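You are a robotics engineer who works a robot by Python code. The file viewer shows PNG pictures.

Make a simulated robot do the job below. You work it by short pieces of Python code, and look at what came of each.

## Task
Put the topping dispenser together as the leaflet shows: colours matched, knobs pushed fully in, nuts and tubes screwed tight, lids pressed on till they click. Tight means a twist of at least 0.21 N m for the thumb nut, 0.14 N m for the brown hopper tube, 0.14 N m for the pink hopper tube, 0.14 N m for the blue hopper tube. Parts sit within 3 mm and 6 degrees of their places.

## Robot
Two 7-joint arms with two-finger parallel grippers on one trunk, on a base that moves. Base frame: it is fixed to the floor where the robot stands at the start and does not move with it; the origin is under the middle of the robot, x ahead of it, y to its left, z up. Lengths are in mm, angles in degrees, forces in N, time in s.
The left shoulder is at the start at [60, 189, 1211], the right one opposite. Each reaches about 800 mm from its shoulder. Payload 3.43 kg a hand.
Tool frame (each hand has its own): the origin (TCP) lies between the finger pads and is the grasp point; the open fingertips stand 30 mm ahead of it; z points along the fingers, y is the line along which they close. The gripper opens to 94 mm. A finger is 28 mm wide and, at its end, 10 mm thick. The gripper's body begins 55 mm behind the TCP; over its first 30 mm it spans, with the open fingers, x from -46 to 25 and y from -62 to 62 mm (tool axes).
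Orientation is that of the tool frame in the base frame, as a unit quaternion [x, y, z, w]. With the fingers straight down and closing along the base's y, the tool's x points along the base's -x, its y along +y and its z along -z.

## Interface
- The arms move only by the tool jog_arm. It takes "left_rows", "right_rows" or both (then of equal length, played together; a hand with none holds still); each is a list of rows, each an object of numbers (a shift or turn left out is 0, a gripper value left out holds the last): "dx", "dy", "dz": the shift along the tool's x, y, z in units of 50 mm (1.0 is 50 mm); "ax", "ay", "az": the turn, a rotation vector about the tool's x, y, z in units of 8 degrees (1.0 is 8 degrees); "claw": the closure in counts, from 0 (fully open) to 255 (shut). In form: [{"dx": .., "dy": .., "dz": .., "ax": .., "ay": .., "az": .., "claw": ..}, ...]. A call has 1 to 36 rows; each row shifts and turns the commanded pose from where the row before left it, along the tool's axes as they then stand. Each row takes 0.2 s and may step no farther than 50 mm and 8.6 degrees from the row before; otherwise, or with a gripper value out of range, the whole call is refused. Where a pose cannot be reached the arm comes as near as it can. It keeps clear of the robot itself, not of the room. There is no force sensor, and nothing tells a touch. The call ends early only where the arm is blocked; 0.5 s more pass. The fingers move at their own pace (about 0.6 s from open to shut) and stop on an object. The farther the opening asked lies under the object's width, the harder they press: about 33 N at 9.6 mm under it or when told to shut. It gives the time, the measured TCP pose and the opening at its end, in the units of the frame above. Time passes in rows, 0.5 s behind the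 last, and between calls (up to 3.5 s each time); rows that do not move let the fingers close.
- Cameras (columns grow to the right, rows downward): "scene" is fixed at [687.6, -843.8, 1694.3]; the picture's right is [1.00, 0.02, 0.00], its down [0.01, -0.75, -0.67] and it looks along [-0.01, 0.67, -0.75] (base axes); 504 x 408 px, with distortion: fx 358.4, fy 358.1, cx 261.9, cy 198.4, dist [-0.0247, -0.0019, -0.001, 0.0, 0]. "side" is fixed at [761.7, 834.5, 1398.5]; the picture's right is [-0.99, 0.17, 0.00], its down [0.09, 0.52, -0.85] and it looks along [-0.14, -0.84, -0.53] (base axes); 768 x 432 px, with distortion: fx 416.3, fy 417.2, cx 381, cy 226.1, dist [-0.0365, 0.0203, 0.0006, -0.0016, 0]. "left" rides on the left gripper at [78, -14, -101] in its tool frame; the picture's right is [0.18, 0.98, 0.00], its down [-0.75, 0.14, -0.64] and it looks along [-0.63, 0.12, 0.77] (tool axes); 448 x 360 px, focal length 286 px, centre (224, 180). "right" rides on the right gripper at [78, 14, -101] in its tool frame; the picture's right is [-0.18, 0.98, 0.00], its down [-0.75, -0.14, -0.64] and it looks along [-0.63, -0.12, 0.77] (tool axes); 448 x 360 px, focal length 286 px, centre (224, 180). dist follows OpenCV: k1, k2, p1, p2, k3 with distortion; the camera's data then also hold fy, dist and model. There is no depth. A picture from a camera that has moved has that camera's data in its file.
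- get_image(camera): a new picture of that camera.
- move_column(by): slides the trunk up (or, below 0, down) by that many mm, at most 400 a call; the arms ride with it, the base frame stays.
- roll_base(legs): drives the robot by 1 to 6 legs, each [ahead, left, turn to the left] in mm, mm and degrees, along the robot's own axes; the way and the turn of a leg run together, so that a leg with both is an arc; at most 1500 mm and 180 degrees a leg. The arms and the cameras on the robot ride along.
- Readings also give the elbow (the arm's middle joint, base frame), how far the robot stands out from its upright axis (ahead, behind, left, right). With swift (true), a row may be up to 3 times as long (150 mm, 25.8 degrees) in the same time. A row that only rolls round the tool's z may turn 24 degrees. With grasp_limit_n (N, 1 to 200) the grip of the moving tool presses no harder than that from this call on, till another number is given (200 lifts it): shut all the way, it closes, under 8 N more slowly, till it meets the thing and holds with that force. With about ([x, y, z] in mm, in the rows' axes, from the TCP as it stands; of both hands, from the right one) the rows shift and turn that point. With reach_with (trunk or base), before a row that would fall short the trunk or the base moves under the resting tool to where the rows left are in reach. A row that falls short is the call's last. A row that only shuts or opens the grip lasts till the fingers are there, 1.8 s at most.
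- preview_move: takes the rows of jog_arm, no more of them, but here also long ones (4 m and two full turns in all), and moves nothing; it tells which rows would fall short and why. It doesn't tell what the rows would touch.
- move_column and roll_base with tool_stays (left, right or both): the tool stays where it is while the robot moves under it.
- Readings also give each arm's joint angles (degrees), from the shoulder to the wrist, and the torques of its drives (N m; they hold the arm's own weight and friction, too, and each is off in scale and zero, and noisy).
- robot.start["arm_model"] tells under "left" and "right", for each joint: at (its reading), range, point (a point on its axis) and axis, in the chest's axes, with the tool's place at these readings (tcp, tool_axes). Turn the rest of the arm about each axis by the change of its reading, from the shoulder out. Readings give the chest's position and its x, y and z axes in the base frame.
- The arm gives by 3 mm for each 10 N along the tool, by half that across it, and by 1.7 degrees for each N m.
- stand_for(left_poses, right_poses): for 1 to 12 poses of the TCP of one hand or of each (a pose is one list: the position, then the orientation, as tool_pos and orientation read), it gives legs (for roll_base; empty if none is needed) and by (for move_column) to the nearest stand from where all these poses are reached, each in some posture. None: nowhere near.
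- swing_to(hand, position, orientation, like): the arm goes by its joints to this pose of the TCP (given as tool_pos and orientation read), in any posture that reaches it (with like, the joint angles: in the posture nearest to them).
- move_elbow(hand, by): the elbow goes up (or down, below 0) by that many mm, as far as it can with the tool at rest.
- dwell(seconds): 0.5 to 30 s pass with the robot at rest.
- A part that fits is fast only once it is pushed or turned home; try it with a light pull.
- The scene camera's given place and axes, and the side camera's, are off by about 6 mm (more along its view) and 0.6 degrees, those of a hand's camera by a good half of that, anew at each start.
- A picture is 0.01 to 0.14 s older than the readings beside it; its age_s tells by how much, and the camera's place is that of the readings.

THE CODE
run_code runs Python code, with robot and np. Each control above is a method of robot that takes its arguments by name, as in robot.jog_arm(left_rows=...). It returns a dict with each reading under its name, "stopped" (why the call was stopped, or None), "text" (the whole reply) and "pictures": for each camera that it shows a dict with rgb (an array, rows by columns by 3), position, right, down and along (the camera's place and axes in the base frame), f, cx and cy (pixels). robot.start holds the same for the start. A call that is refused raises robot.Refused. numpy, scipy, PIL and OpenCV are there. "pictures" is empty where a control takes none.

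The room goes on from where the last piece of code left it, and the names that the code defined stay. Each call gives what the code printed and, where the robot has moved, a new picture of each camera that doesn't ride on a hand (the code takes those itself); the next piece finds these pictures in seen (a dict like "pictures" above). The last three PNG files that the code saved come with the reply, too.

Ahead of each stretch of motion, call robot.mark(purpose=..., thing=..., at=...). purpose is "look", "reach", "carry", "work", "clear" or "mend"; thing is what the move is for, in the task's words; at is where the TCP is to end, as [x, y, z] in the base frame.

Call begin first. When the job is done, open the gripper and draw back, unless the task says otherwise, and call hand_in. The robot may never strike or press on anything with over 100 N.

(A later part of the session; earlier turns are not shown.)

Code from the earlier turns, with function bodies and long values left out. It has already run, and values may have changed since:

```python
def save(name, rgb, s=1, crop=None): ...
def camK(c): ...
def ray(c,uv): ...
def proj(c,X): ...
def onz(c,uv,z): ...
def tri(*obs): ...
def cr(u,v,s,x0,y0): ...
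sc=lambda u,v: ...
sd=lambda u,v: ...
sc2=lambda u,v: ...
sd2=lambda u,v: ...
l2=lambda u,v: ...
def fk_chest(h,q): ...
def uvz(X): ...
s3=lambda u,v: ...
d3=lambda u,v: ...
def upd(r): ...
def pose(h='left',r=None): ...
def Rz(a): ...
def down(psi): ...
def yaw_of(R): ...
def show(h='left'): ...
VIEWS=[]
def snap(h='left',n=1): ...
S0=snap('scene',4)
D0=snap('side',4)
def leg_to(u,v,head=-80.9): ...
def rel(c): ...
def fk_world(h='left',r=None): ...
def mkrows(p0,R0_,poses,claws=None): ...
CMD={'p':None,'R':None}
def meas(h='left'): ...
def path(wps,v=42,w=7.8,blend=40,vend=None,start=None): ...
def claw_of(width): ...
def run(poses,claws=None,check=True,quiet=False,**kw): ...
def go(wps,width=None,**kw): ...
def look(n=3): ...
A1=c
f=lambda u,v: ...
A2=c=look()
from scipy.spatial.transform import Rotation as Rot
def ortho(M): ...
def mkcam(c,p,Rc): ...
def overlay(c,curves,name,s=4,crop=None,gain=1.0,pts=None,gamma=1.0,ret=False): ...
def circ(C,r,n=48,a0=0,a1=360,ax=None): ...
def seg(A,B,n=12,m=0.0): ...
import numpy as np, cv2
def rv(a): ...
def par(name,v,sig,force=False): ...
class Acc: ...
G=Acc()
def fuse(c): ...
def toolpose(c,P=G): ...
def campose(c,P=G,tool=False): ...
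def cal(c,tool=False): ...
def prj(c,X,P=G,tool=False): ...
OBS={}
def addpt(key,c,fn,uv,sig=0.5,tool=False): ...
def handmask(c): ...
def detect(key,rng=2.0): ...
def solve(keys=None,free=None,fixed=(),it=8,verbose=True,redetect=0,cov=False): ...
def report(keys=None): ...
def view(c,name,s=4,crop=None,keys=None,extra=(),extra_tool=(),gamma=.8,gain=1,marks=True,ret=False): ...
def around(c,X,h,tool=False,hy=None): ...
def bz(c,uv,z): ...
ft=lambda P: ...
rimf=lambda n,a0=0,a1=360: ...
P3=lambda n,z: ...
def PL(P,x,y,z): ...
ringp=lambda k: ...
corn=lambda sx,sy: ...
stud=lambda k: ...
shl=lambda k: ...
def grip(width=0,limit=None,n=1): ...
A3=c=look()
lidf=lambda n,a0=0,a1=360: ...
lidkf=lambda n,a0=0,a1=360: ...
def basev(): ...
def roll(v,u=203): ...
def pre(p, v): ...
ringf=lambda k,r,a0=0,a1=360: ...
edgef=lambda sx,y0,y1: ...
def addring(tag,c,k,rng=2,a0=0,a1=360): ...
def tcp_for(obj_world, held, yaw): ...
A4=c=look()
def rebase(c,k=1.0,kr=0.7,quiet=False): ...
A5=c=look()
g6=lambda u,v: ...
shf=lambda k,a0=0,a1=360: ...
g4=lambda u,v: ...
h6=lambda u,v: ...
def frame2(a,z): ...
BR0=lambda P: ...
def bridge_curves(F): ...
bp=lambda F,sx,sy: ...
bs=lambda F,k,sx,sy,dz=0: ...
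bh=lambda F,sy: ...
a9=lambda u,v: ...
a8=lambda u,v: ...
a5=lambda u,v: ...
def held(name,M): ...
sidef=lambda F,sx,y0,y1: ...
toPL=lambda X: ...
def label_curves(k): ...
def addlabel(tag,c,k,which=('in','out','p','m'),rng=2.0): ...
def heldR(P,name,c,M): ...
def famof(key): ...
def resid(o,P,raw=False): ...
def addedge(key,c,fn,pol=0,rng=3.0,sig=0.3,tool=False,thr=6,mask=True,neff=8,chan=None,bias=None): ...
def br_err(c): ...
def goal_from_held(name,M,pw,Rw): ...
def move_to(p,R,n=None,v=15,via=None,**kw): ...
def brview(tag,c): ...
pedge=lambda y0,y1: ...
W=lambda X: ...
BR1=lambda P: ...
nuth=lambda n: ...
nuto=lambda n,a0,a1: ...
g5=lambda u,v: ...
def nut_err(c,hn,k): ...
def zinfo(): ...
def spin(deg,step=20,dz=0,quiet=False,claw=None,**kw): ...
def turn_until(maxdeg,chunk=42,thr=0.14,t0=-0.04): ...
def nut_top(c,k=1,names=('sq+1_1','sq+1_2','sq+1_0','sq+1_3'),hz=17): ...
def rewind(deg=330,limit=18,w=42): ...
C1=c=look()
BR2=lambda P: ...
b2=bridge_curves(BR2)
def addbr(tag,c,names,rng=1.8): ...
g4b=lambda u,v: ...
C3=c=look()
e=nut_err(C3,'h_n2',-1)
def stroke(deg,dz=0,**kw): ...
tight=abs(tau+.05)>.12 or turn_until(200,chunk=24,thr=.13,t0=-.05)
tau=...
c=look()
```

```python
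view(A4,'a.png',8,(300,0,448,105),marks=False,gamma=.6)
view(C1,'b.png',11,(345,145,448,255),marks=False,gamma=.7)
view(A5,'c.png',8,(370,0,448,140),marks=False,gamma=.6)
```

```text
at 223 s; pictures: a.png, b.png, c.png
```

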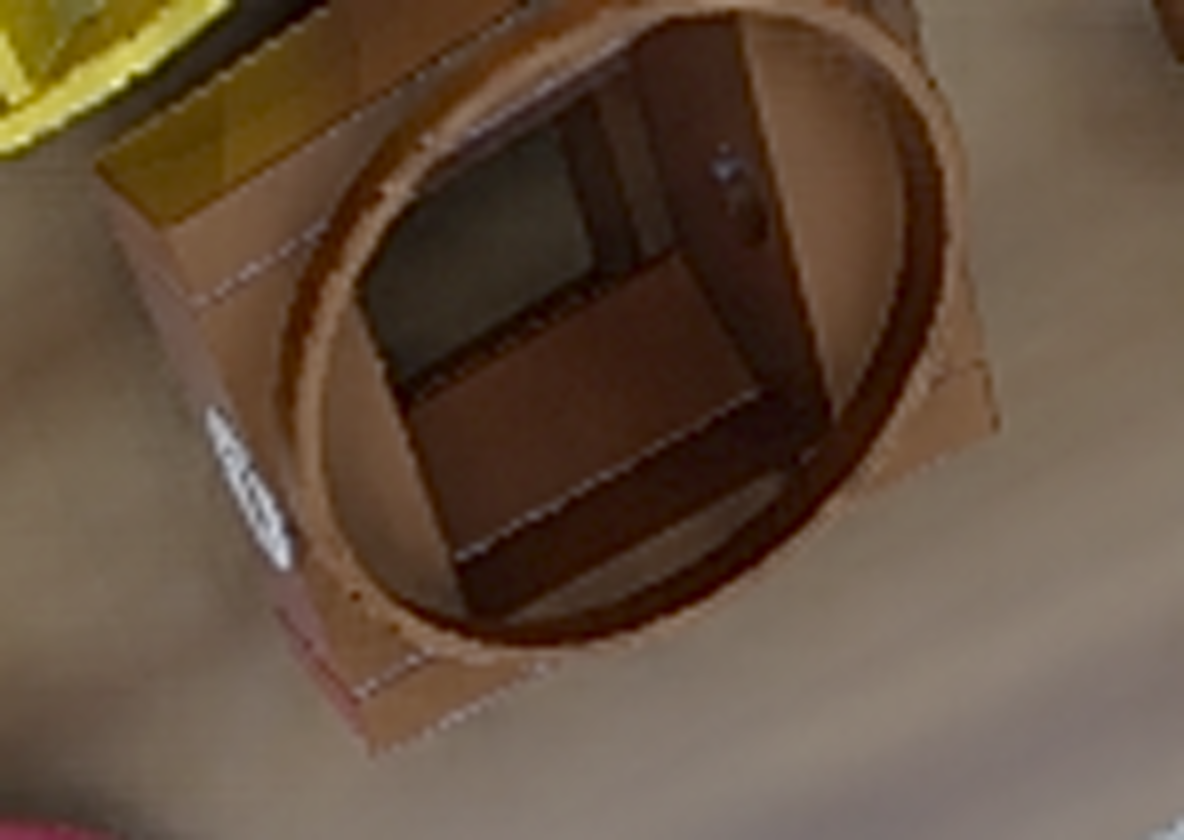

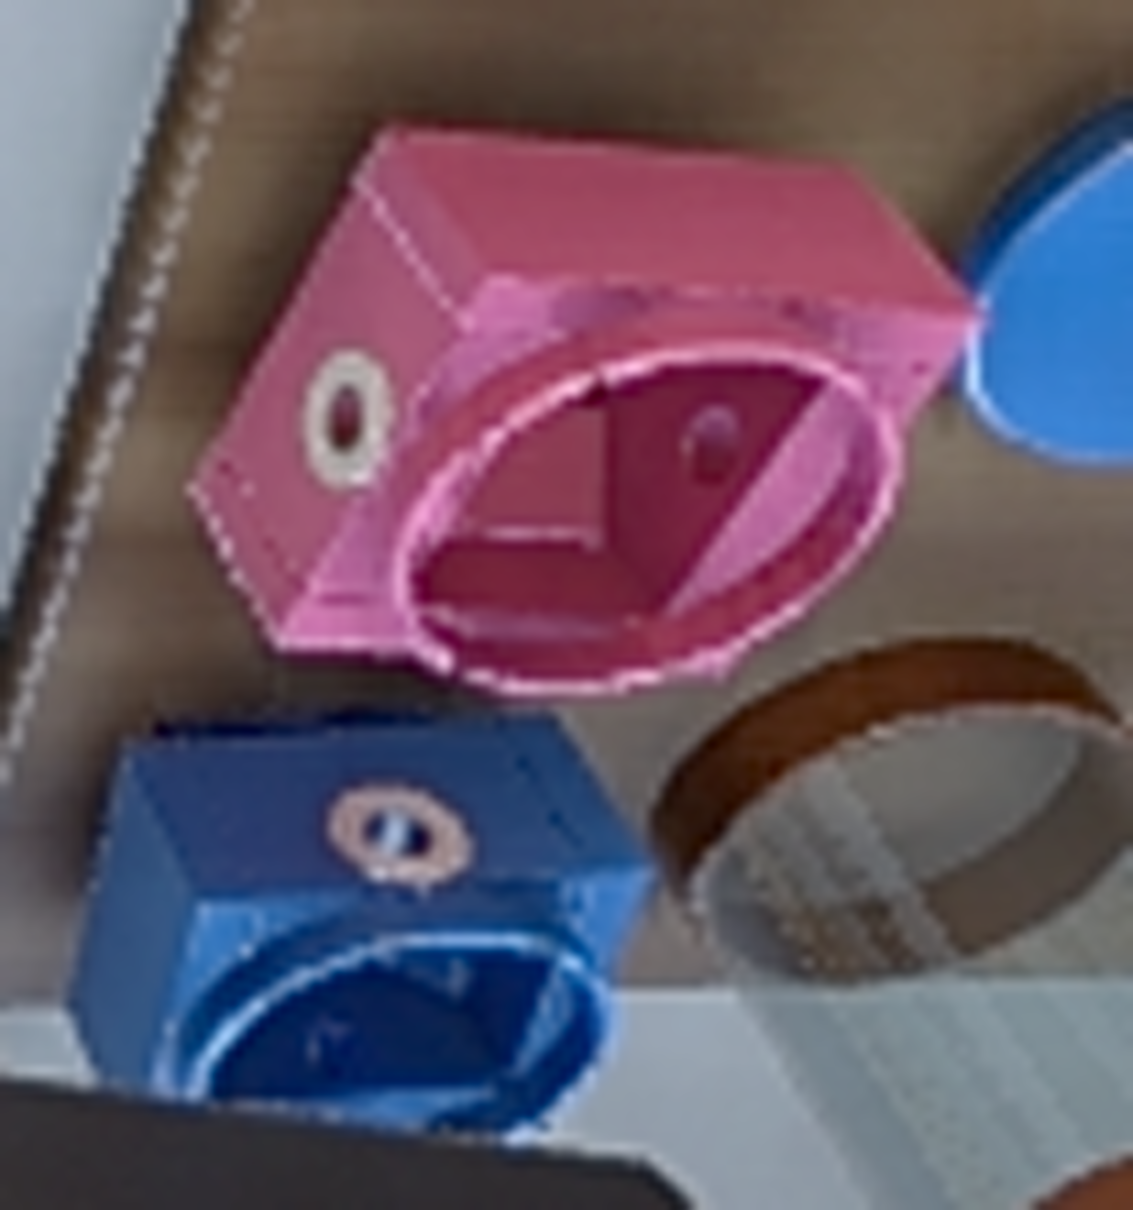

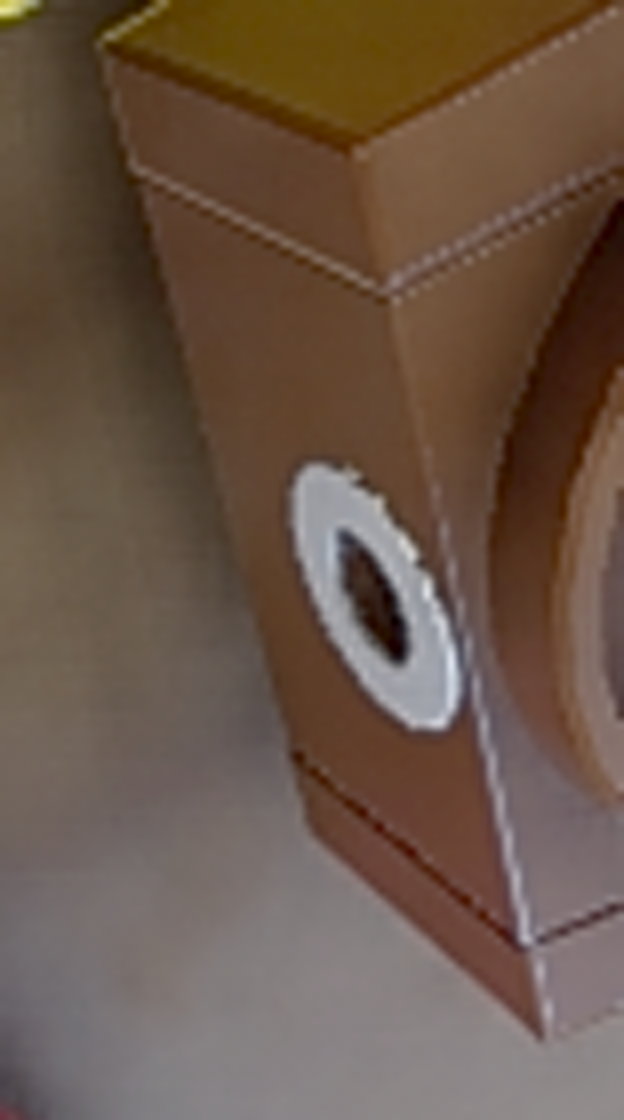

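```python
par('hoC',[801,310,90],[8,8,30]); par('hoP',[825,10,80],[8,8,30]); par('hoB',[918,28,-20],[8,8,30])
par('hoZ',873,5); par('hoD',[28,29,36],4); par('hoBz',12,3); par('hoCol',[27,24.5,8],2)
HO=lambda n:(lambda P:frame2(P[n],P['hoZ']))
hcn=lambda F,sx,sy,b:(lambda P:F(P)(sx*P['hoD'][0],sy*P['hoD'][1],-b*P['hoD'][2]))
hbu=lambda F:(lambda P:F(P)(-P['hoD'][0]-.3,0,-P['hoBz']))
def addho(tag,c,n,s,x0,y0,pts,sig=.5):
    for k,uv in pts.items(): addpt('ho%s%s%s'%(tag,n,k),c,hbu(HO(n)) if k=='b' else hcn(HO(n),*k),cr(*uv,s,x0,y0),sig)
addho('A5',A5,'hoC',8,370,0,{(-1,1,0):(357,150),(-1,-1,0):(548,1042),(-1,1,1):(102,42),(-1,-1,1):(310,830),'b':(375,597)})
addho('A4',A4,'hoC',8,300,0,{(-1,1,0):(163,232),(-1,-1,0):(375,755),(1,-1,0):(1000,432),(-1,1,1):(97,163)})
addho('A1',A1,'hoC',9,320,0,{(-1,1,0):(357,1128),(1,1,0):(778,1070),(-1,-1,0):(320,1445),(1,1,1):(692,983),(-1,-1,1):(262,1350),'b':(318,1268)})
addho('C1',C1,'hoP',11,345,145,{(-1,1,0):(487,278),(1,1,0):(978,313),(-1,-1,0):(277,648),(-1,1,1):(388,127),(1,1,1):(848,168),(-1,-1,1):(190,488),'b':(348,417)})
addho('A1',A1,'hoP',9,120,105,{(1,1,0):(441,343),(1,-1,0):(503,638),(-1,-1,0):(158,655),(1,1,1):(457,245)})
addho('C1',C1,'hoB',11,345,145,{(-1,-1,0):(198,902),(-1,1,0):(655,868),(-1,-1,1):(130,742),(-1,1,1):(555,712),'b':(400,835),(1,-1,1):(70,1003)})
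addho('A1',A1,'hoB',9,120,105,{(-1,-1,0):(290,857),(-1,1,0):(587,790),(1,1,0):(698,1012),(-1,1,1):(607,690),(-1,-1,1):(318,757),(1,1,1):(710,905),'b':(441,793)})
addho('A2',A2,'hoC',2.5,0,0,{(-1,-1,0):(445,126),(1,-1,0):(636,89)},.7); addho('A3',A3,'hoC',2.5,0,0,{(-1,-1,0):(306,146),(1,-1,0):(653,78)},.7)
solve(['ho'],free=['ho'],it=20); report(['ho'])
hcol=lambda F,i,a0=0,a1=360,dz=0:(lambda P:np.array([F(P)(P['hoCol'][i]*np.cos(a),P['hoCol'][i]*np.sin(a),P['hoCol'][2]+dz) for a in np.radians(np.linspace(a0,a1,40,endpoint=False))]))
view(A4,'a.png',8,(300,0,448,105),extra=[hcol(HO('hoC'),0)(G),hcol(HO('hoC'),1)(G)],gamma=.6)
view(C1,'b.png',11,(345,145,448,255),extra=[hcol(HO('hoP'),0)(G),hcol(HO('hoP'),1)(G)],gamma=.7)
```

```text
hoB [921.32, 28.54, 15.51] +- [0.32, 0.27, 0.46]
hoBz [8.2] +- [0.33]
hoC [798.51, 312.89, 99.58] +- [0.12, 0.11, 0.13]
hoD [27.79, 27.69, 27.61] +- [0.09, 0.08, 0.26]
hoP [826.84, 7.92, 93.04] +- [0.25, 0.24, 0.35]
hoZ [872.78] +- [0.22]
hoA5hoC(-1, 1, 0) [0.0, -0.5]
hoA5hoC(-1, -1, 0) [-0.5, -0.7]
hoA5hoC(-1, 1, 1) [0.1, -0.2]
hoA5hoC(-1, -1, 1) [0.3, 0.0]
hoA5hoCb [0.1, -0.5]
hoA4hoC(-1, 1, 0) [0.2, 0.5]
hoA4hoC(-1, -1, 0) [0.4, 0.7]
hoA4hoC(1, -1, 0) [-0.5, -0.3]
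hoA4hoC(-1, 1, 1) [-0.7, 0.7]
hoA1hoC(-1, 1, 0) [0.4, 0.6]
hoA1hoC(1, 1, 0) [0.0, -0.2]
hoA1hoC(-1, -1, 0) [-0.1, 0.4]
hoA1hoC(1, 1, 1) [-0.7, -0.4]
hoA1hoC(-1, -1, 1) [-0.3, -0.1]
hoA1hoCb [-0.1, 0.1]
hoC1hoP(-1, 1, 0) [0.3, 0.0]
hoC1hoP(1, 1, 0) [0.1, 0.2]
hoC1hoP(-1, -1, 0) [0.1, -0.7]
hoC1hoP(-1, 1, 1) [-0.2, 0.3]
hoC1hoP(1, 1, 1) [-0.0, -0.1]
hoC1hoP(-1, -1, 1) [0.3, -0.1]
hoC1hoPb [-0.1, 0.4]
hoA1hoP(1, 1, 0) [-0.8, 0.0]
hoA1hoP(1, -1, 0) [-0.3, -0.1]
hoA1hoP(-1, -1, 0) [0.2, 0.0]
hoA1hoP(1, 1, 1) [0.4, 0.3]
hoC1hoB(-1, -1, 0) [0.6, -0.1]
hoC1hoB(-1, 1, 0) [-0.3, -0.2]
hoC1hoB(-1, -1, 1) [0.1, 0.3]
hoC1hoB(-1, 1, 1) [-0.1, -0.1]
hoC1hoBb [0.1, -0.1]
hoC1hoB(1, -1, 1) [-0.2, 0.1]
hoA1hoB(-1, -1, 0) [-0.2, 0.4]
hoA1hoB(-1, 1, 0) [0.1, 0.4]
hoA1hoB(1, 1, 0) [0.1, -0.2]
hoA1hoB(-1, 1, 1) [-0.3, -0.1]
hoA1hoB(-1, -1, 1) [0.0, -0.2]
hoA1hoB(1, 1, 1) [-0.1, -0.1]
hoA1hoBb [0.2, 0.1]
hoA2hoC(-1, -1, 0) [-0.4, 0.3]
hoA2hoC(1, -1, 0) [0.1, -0.2]
hoA3hoC(-1, -1, 0) [-0.5, 1.1]
hoA3hoC(1, -1, 0) [1.2, 0.3]
at 223 s; pictures: a.png, b.png
```

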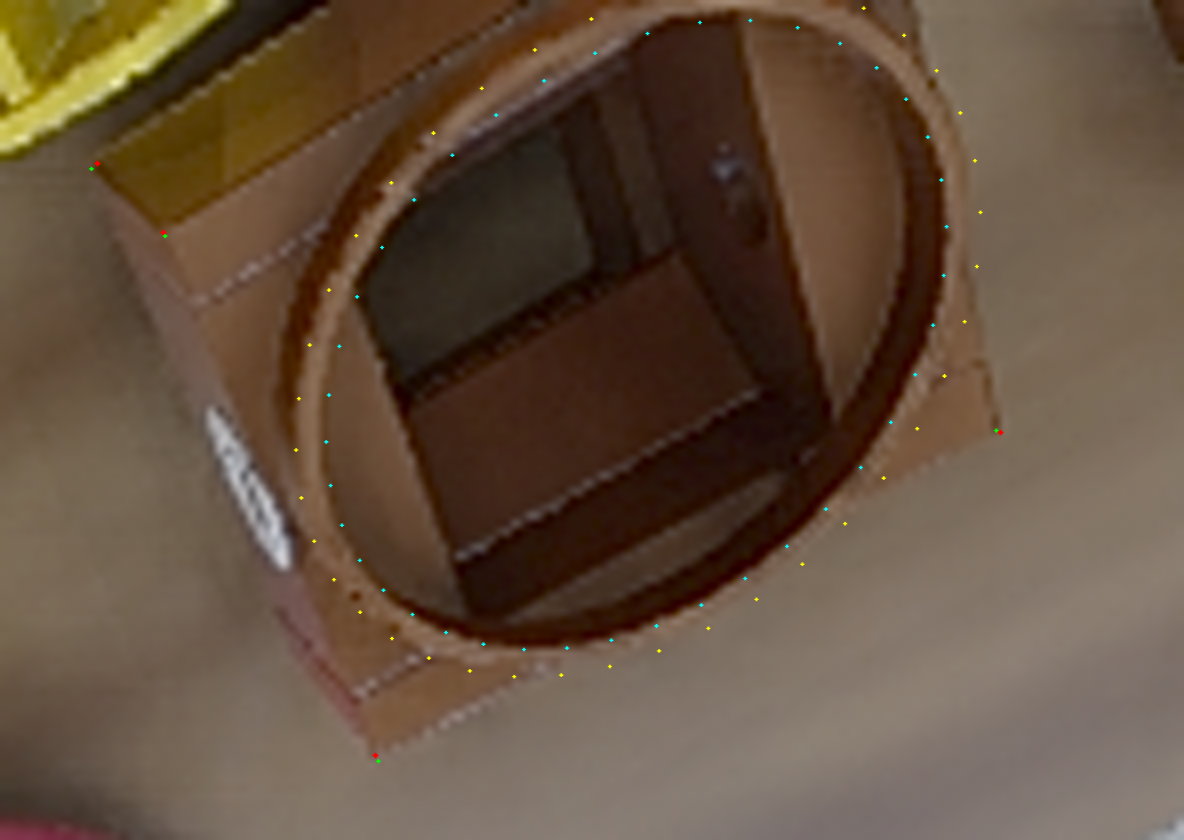

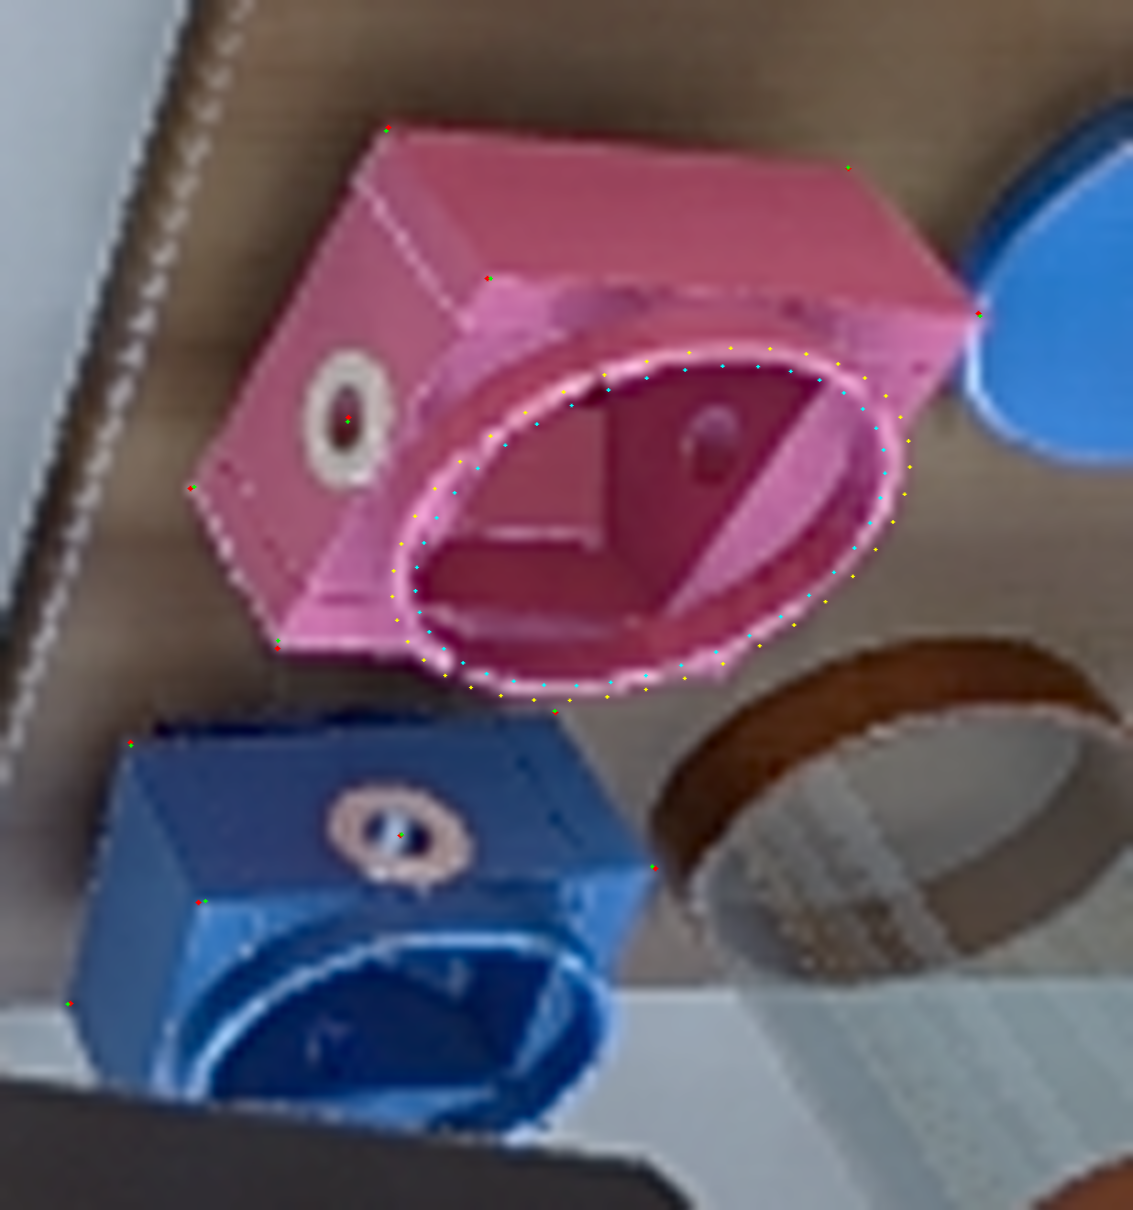

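```python
LC=tri((cal(S0),cr(337,57,5,290,120)),(cal(D0),cr(300,195,3,130,80)))[0]; LB=tri((cal(S0),cr(67,460,5,290,120)),(cal(D0),cr(517,440,3,130,80)))[0]; LR=tri((cal(S0),cr(962,622,5,290,120)),(cal(D0),cr(140,73,3,130,80)))[0]
print(LC,LB,LR)
robot.mark(purpose='clear',thing='thumb nut',at=[740,-560,1040])
grip(44)
x,y,_=CMD['p']; y0=CMD['yaw']
go([((x,y,1015),y0),(PL(G,0,-60,1045),-95)],blend=25,vend=14)
C5=c=look()
view(c,'b.png',2.5,gamma=.7,extra=[v[0](G) for v in b2.values()])
a=G['hoB']
robot.mark(purpose='reach',thing='blue housing',at=[float(a[0]),float(a[1]),885])
roll(-150)
go([((745,-150,1040),-85),((830,35,1005),-76),((a[0]-6,a[1]+12,985),a[2]-90)],blend=60,vend=8,width=70)
A14=c=look()
hedges=lambda F:[seg(hcn(F,*p_,0)(G),hcn(F,*q_,0)(G),12) for p_,q_ in(((1,1),(-1,1)),((-1,1),(-1,-1)),((-1,-1),(1,-1)),((1,-1),(1,1)))]
view(c,'a.png',3,extra=hedges(HO('hoB'))+[hcol(HO('hoB'),1)(G)],gamma=.7)
```

```text
[ 937.94  -55.23 1084.17] [ 807.65 -126.49  822.32] [1135.49 -427.58 1083.2 ]
t 223.1 cmd [ 745.86 -599.5   983.21] -141.00 | read-cmd [-0.16 -2.   -0.31] fk-cmd [-0.91 -0.54  0.39] rot [0.36 0.37 0.01] [0.2  0.13 0.04] w 44.1
    q [32.5, 54.0, 21.1, 70.4, -0.1, 34.7, -92.3] tau [-0.04, -17.08, -10.09, -3.56, 0.06, -0.01, -0.07] chest [237.6, -217.6, 1291.3]
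t 225.3 cmd [ 733.24 -495.61 1045.  ] -95.00 | read-cmd [ 0.76 -2.49 -0.5 ] fk-cmd [-0.51 -0.83  1.47] rot [ 0.16 -0.01 -0.11] [-0.05 -0.08  0.03] w 44.1
    q [41.2, 31.4, 28.6, 93.1, -0.1, 26.8, -55.0] tau [-0.2, -13.38, -9.4, -3.18, -0.04, 0.03, -0.02] chest [237.3, -216.8, 1291.9]
view 55 cam in cmd frame [  76.54  -13.36 -100.9 ]
t 227.1 rolled [-101.5, 6.4, 0.3] base uv [ 204.67 -149.25] -81.0 cmd [ 724.4 -395.4 1045. ] -94.93 zread 1045.2 1045.105984631646 w 44.1
t 230.8 cmd [915.32  40.54 985.  ] -74.49 | read-cmd [-1.02 -0.74  0.4 ] fk-cmd [0.72 0.56 1.76] rot [ 0.16  0.02 -0.3 ] [ 0.02  0.   -0.36] w 69.8
    q [101.5, 65.1, 13.9, 54.9, -0.1, 46.0, -95.4] tau [0.56, -18.54, -10.56, -4.33, 0.08, -0.13, -0.08] chest [229.0, -115.6, 1292.0]
view 56 cam in cmd frame [  78.89  -11.44 -102.4 ]
at 231 s; pictures: scene, side, b.png, a.png
```

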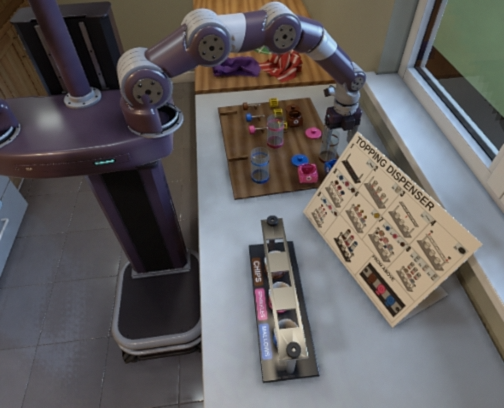

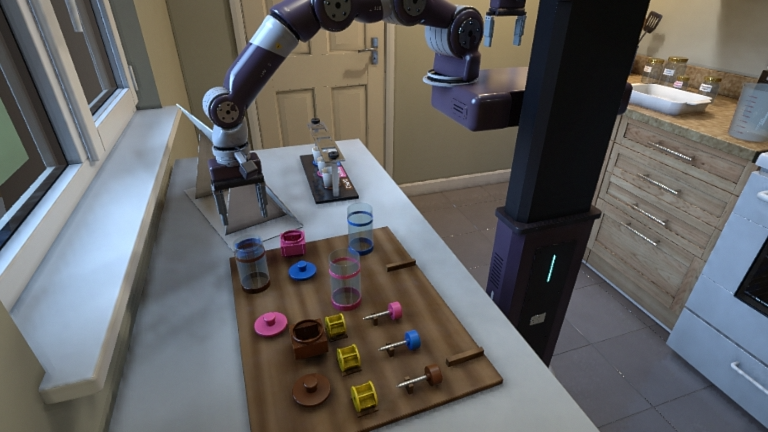

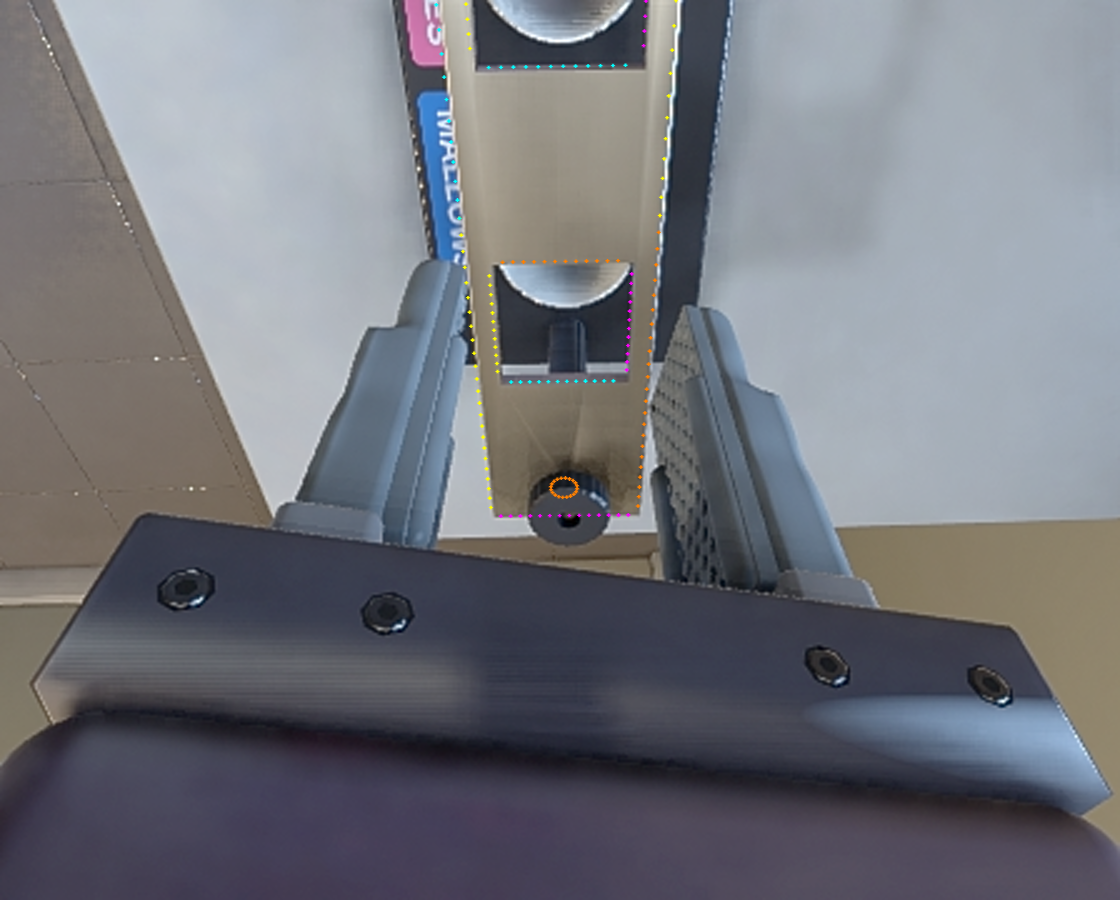

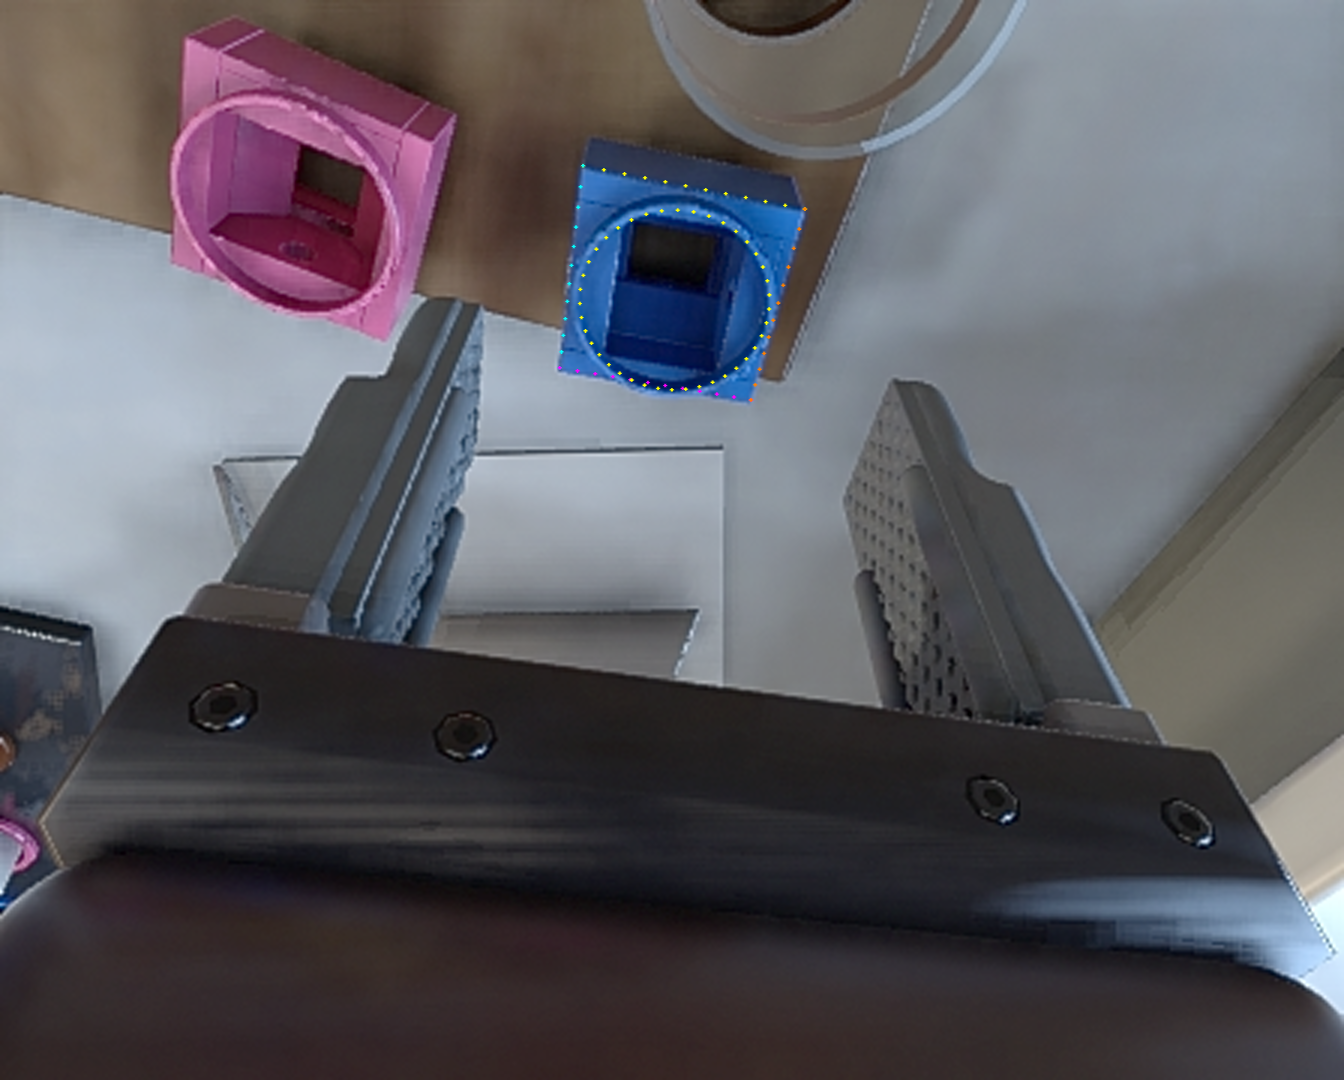

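```python
addho('A14',A14,'hoB',3,0,0,{(-1,1,0):(583,166),(1,1,0):(806,209),(1,-1,0):(751,403),(-1,-1,0):(557,372),(-1,1,1):(591,139)},.6)
addho('A14',A14,'hoP',3,0,0,{(1,1,0):(185,37),(1,-1,0):(433,143),(-1,-1,0):(388,340),(-1,1,0):(171,262),(1,1,1):(235,15),(1,-1,1):(457,114)},.6)
addbr('C5',C5,['sq-1_0','sq-1_1','sq-1_2','sq-1_3','sq+0_0','sq+0_2','sq+0_3','end-1'],2.2)
addbr('V54',VIEWS[54],['sq-1_0','sq-1_2','sq-1_3'],2.2)
solve(redetect=1,verbose=['he','ho','br2','plate','v56','v55']); report(['hoA14','br_C5','br_V54'])
rebase(A14,.6,.4)
a=G['hoB']; ya=a[2]-90; t=np.array([a[0],a[1],G['hoZ']+12])
go([(t+[0,0,55],ya),(t,ya)],blend=20,v=30,vend=6)
grip(0,200)
A15=c=look()
MH=[[0,1,0],[1,0,0],[0,0,-1]]
print(down(ya).T@Rz(a[2]))
view(c,'a.png',4,(90,20,370,250),gamma=.6,extra=hedges(HO('hoB')))
```

```text
br2 [725.26, -435.42, 6.82] +- [0.16, 0.17, 0.06]
he [2.02, -2.19, -2.98, 0.05, 0.09, -0.37] +- [0.17, 0.12, 0.4, 0.03, 0.04, 0.03]
hoB [921.5, 28.38, 15.56] +- [0.41, 0.32, 0.27]
hoBz [8.31] +- [0.33]
hoC [798.44, 312.98, 99.51] +- [0.26, 0.26, 0.14]
hoD [27.8, 27.82, 27.69] +- [0.09, 0.08, 0.26]
hoP [826.99, 7.93, 92.92] +- [0.34, 0.31, 0.22]
hoZ [872.7] +- [0.54]
plate [726.12, -436.05, 6.86] +- [0.12, 0.12, 0.04]
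plateD [183.82, 64.4] +- [0.23, 0.19]
plateE [63.45] +- [0.11]
plateZ [832.5] +- [0.46]
v55 [-0.79, 0.72, 0.6, 0.03, 0.02, 0.02] +- [0.21, 0.23, 0.3, 0.07, 0.07, 0.06]
v56 [-0.04, 0.2, -0.44, 0.02, 0.0, 0.01] +- [0.36, 0.34, 0.41, 0.07, 0.07, 0.07]
hoA14hoB(-1, 1, 0) [-0.1, 0.4]
hoA14hoB(1, 1, 0) [-0.5, 0.5]
hoA14hoB(1, -1, 0) [-0.2, -0.4]
hoA14hoB(-1, -1, 0) [0.8, -0.7]
hoA14hoB(-1, 1, 1) [0.1, -1.1]
hoA14hoP(1, 1, 0) [0.1, 0.0]
hoA14hoP(1, -1, 0) [0.2, 0.0]
hoA14hoP(-1, -1, 0) [-0.4, 0.1]
hoA14hoP(-1, 1, 0) [0.3, 0.1]
hoA14hoP(1, 1, 1) [-0.1, 0.3]
hoA14hoP(1, -1, 1) [-0.2, -0.2]
br_C5sq-1_0 n=12 mean -0.53 rms 0.55
br_C5sq-1_1 n=11 mean -0.14 rms 0.22
br_C5sq-1_2 n=12 mean -0.53 rms 0.59
br_C5sq-1_3 n=12 mean -0.05 rms 0.09
br_C5sq+0_0 n=3 mean -0.14 rms 0.15
br_C5sq+0_2 n=4 mean -0.51 rms 0.55
br_C5sq+0_3 n=12 mean 0.01 rms 0.18
br_C5end-1 n=10 mean 0.07 rms 0.53
br_V54sq-1_0 n=5 mean 0.01 rms 0.06
br_V54sq-1_2 n=12 mean 0.04 rms 0.07
br_V54sq-1_3 n=12 mean -0.00 rms 0.26
rebase [0.35 0.58 0.49] [ 0.08 -0.   -0.32]
t 233.3 cmd [921.5   28.38 884.7 ] -74.44 | read-cmd [ 1.6  -1.48  0.1 ] fk-cmd [ 1.28 -0.75  1.53] rot [-0.02  0.16  0.12] [-0.05  0.18  0.07] w 69.8
    q [99.9, 84.4, 10.2, 40.8, -0.1, 44.7, -93.3] tau [-0.22, -19.4, -10.23, -3.89, 0.02, 0.0, -0.02] chest [229.0, -115.7, 1292.0]
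t 234.4 cmd [921.5   28.38 884.7 ] -74.44 | read-cmd [ 1.7  -1.78 -0.2 ] fk-cmd [ 1.6  -0.97  1.53] rot [0.   0.   0.12] [-0.08  0.07  0.14] w 55.4
    q [99.9, 84.4, 10.2, 40.8, 0.0, 44.6, -93.3] tau [0.72, -19.6, -9.94, -3.78, 0.07, -0.16, -0.07] chest [228.9, -115.8, 1292.0]
view 57 cam in cmd frame [  76.71  -11.86 -101.7 ]
[[ 0.  1.  0.]
 [ 1. -0.  0.]
 [ 0.  0. -1.]]
at 234 s; pictures: scene, side, a.png
```

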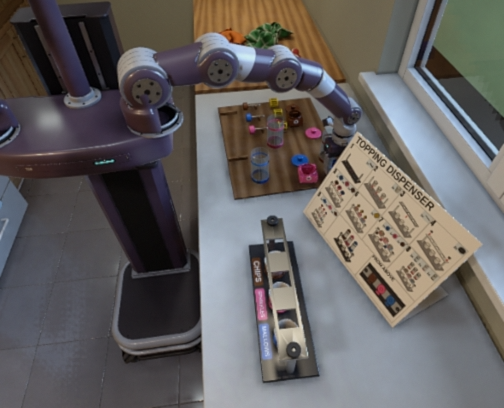

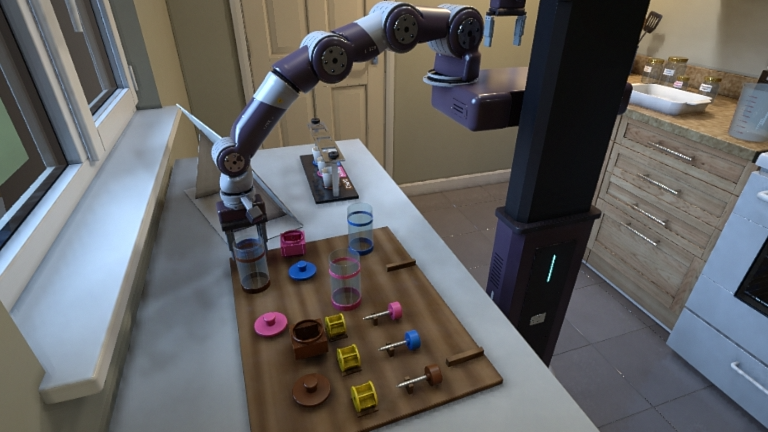

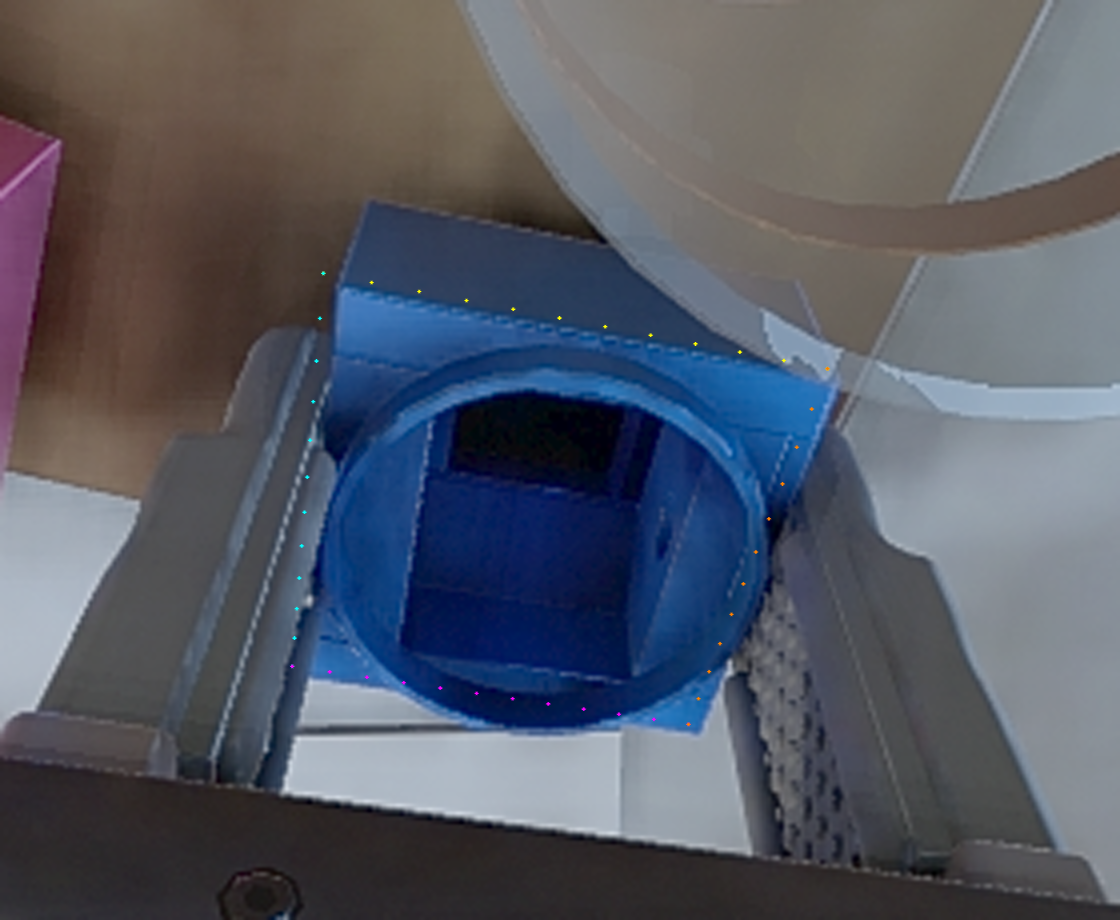

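```python
slot=lambda k,dz=0:BR2(G)(0,k*G['pitch'],dz)
yq=G['br2'][2]-90
robot.mark(purpose='carry',thing='blue housing',at=[float(slot(-1)[0]),float(slot(-1)[1]),990])
x,y,_=CMD['p']
go([((x,y,975),ya),((800,10,1020),ya-2),((735,-170,1048),ya-5),(slot(-1,98),yq),(slot(-1,80),yq)],blend=50,vend=6)
C6=c=look()
view(c,'a.png',4,(90,0,370,250),gamma=.7,extra=[v[0](G) for v in b2.values()])
```

```text
t 239.5 cmd [ 736.53 -529.74 1030.04] -83.18 | read-cmd [ 1.37 -1.46 -0.34] fk-cmd [ 1.41 -1.21  0.39] rot [0.   0.   0.24] [-0.06 -0.03  0.19] w 55.4
    q [30.1, 51.5, 19.4, 65.8, 0.0, 43.2, -32.2] tau [0.2, -17.54, -10.83, -4.22, 0.04, -0.02, -0.06] chest [228.8, -117.9, 1290.6]
view 58 cam in cmd frame [  76.93  -12.19 -101.76]
at 239 s; pictures: scene, side, a.png
```

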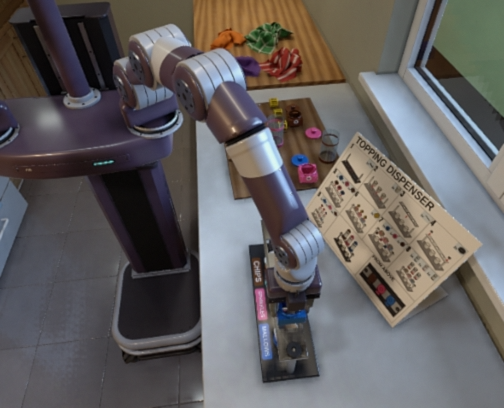

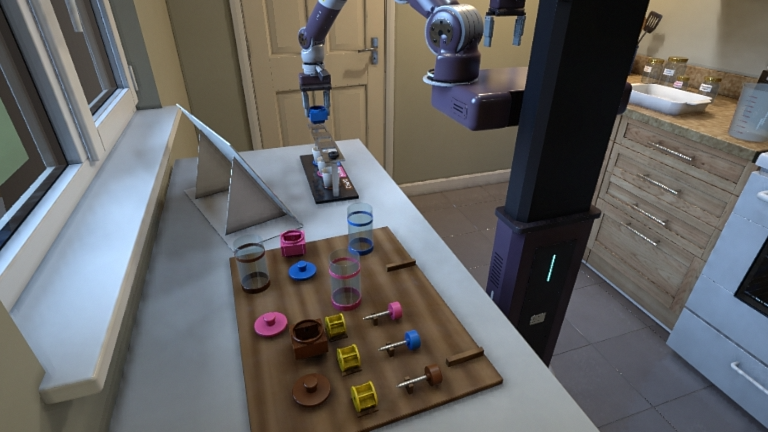

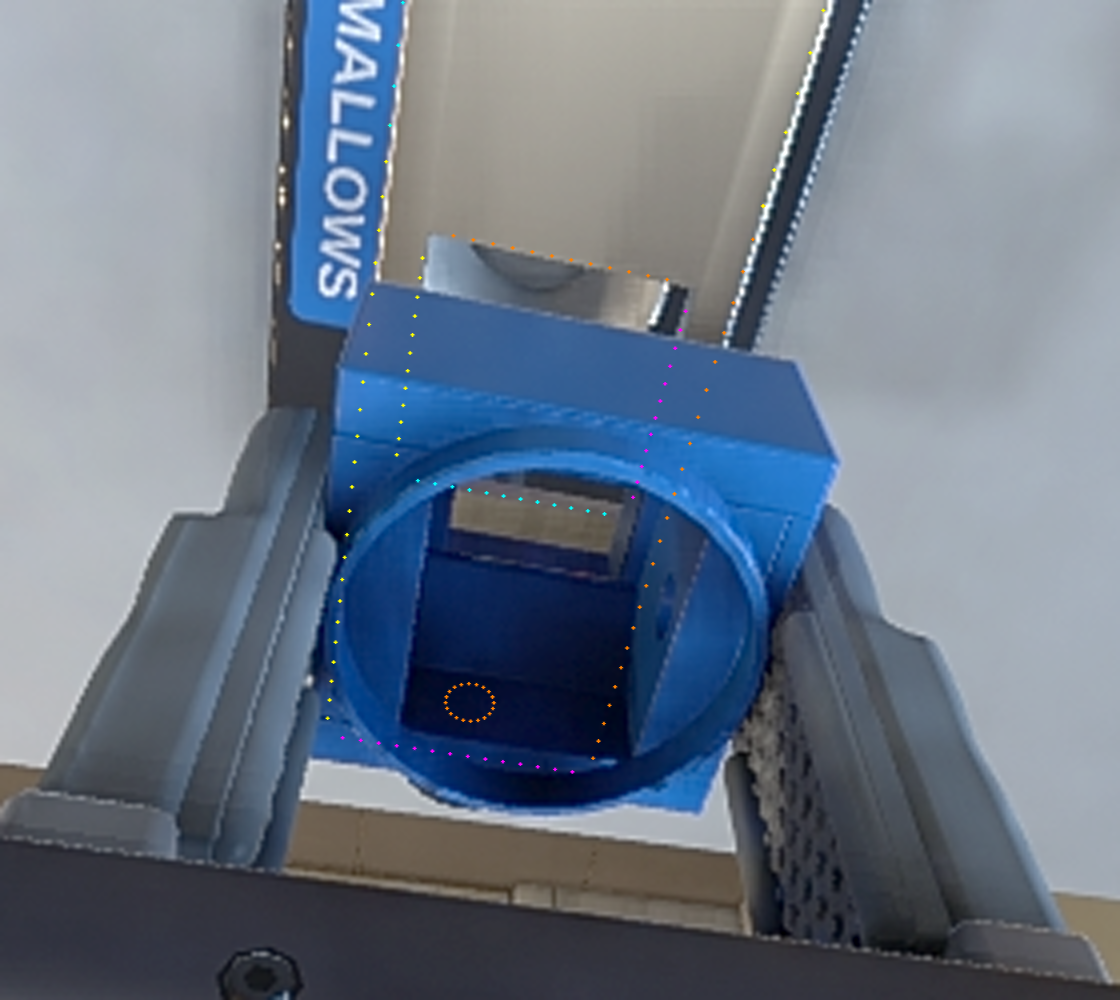

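```python
def fit_held_housing(name,c,cpick,pts,x0=(-1,0,12.6)):
    par(name,[*x0,0,0,0],[3,.15,2,.3,.3,.12],force=True); F=held(name,MH)
    for k,uv in pts.items(): addpt('hh'+name+str(k),c,hcn(F,*k),uv,.5,tool=True)
    OBS['con_'+name+'z']=dict(kind='con',fn=lambda P:(lambda p,R:(p+R@P[name][:3])[2]-P['hoZ'])(*toolpose(cpick,P)),sig=.15)
    OBS['con_'+name+'t']=dict(kind='con',fn=lambda P:np.degrees(heldR(P,name,cpick,MH)[:2,2]),sig=.15)
    solve(['hh'+name,'con_'+name],free=[name,'v%d'%cpick['id']],verbose=[name]); report(['hh'+name])
    return F
FH=fit_held_housing('h_hB',C6,A15,{(-1,1,0):g4b(338,364),(1,1,0):g4b(839,461),(-1,1,1):g4b(373,280),(1,1,1):g4b(799,363),(1,-1,0):g4b(699,814)})
def slotview(tag,c,k,near=True):
    if near:
        addedge('br_%snear'%tag,c,b2['sq%+d_1'%k][0],rng=2,neff=4); OBS['br_%snear'%tag]['bias']=None
addpt('br_C6s1',C6,bs(BR2,-1,-1,1),g4b(428,234),.4); addpt('br_C6s2',C6,bs(BR2,-1,1,1),g4b(690,286),.4); slotview('C6',C6,-1)
addlabel('C6',C6,-1,('out',))
solve(redetect=1,verbose=['h_hB','v58','br2']); report(['br_C6','labC6'])
def ho_err(c,name,k):
    p,R=toolpose(c); F=held(name,MH)(G); e=p+R@F(0,0,-43)-slot(k); Rw=heldR(G,name,c,MH); dr=Rot.from_matrix(Rw@Rz(-G['br2'][2])).as_rotvec(degrees=True)
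    print('spigot foot - slot',e,'rot',dr); return e,dr
ho_err(C6,'h_hB',-1)
rebase(C6,.7,.5)
t,Rt=goal_from_held('h_hB',MH,slot(-1,43+3.5),Rz(G['br2'][2]))
move_to(t,Rt)
C7=c=look(); ho_err(c,'h_hB',-1)
view(c,'a.png',4,(90,0,370,250),gamma=.7,extra=[v[0](G) for v in b2.values()]+[fn(G) for fn in label_curves(-1).values()])
```

```text
h_hB [0.58, 0.21, 12.09, -0.15, -0.04, 0.07] +- [0.18, 0.1, 0.32, 0.13, 0.14, 0.1]
hhh_hB(-1, 1, 0) [0.1, 0.7]
hhh_hB(1, 1, 0) [0.0, -0.0]
hhh_hB(-1, 1, 1) [-0.9, -0.6]
hhh_hB(1, 1, 1) [-0.5, -0.2]
hhh_hB(1, -1, 0) [-0.1, -0.3]
br2 [725.23, -435.46, 6.81] +- [0.15, 0.17, 0.06]
h_hB [0.62, 0.19, 12.05, -0.14, -0.04, 0.06] +- [0.26, 0.1, 0.55, 0.14, 0.14, 0.1]
v58 [-0.28, 0.53, 0.34, 0.01, 0.06, -0.01] +- [0.23, 0.24, 0.45, 0.07, 0.06, 0.07]
br_C6s1 [-0.2, -0.1]
br_C6s2 [0.7, 0.5]
br_C6near n=11 mean -0.06 rms 0.09
labC6_-1out n=21 mean -0.19 rms 0.28
spigot foot - slot [ 1.61  0.01 25.45] rot [-0.06 -0.13  0.13]
rebase [ 1.37 -0.64  0.5 ] [-0.04  0.02  0.19]
t 241.3 cmd [ 736.41 -530.44 1008.59] -83.13 | read-cmd [ 0.39 -0.66 -0.39] fk-cmd [0.86 0.2  0.17] rot [-0.03  0.02  0.18] [-0.01 -0.11  0.13] w 55.4
    q [30.1, 54.1, 20.0, 64.5, 0.0, 41.4, -32.2] tau [0.32, -18.31, -10.34, -3.74, 0.05, -0.05, -0.08] chest [228.8, -118.0, 1290.6]
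view 59 cam in cmd frame [  78.1   -13.82 -101.83]
spigot foot - slot [ 0.57 -0.18  3.61] rot [-0.01 -0.11  0.14]
at 241 s; pictures: scene, side, a.png
```

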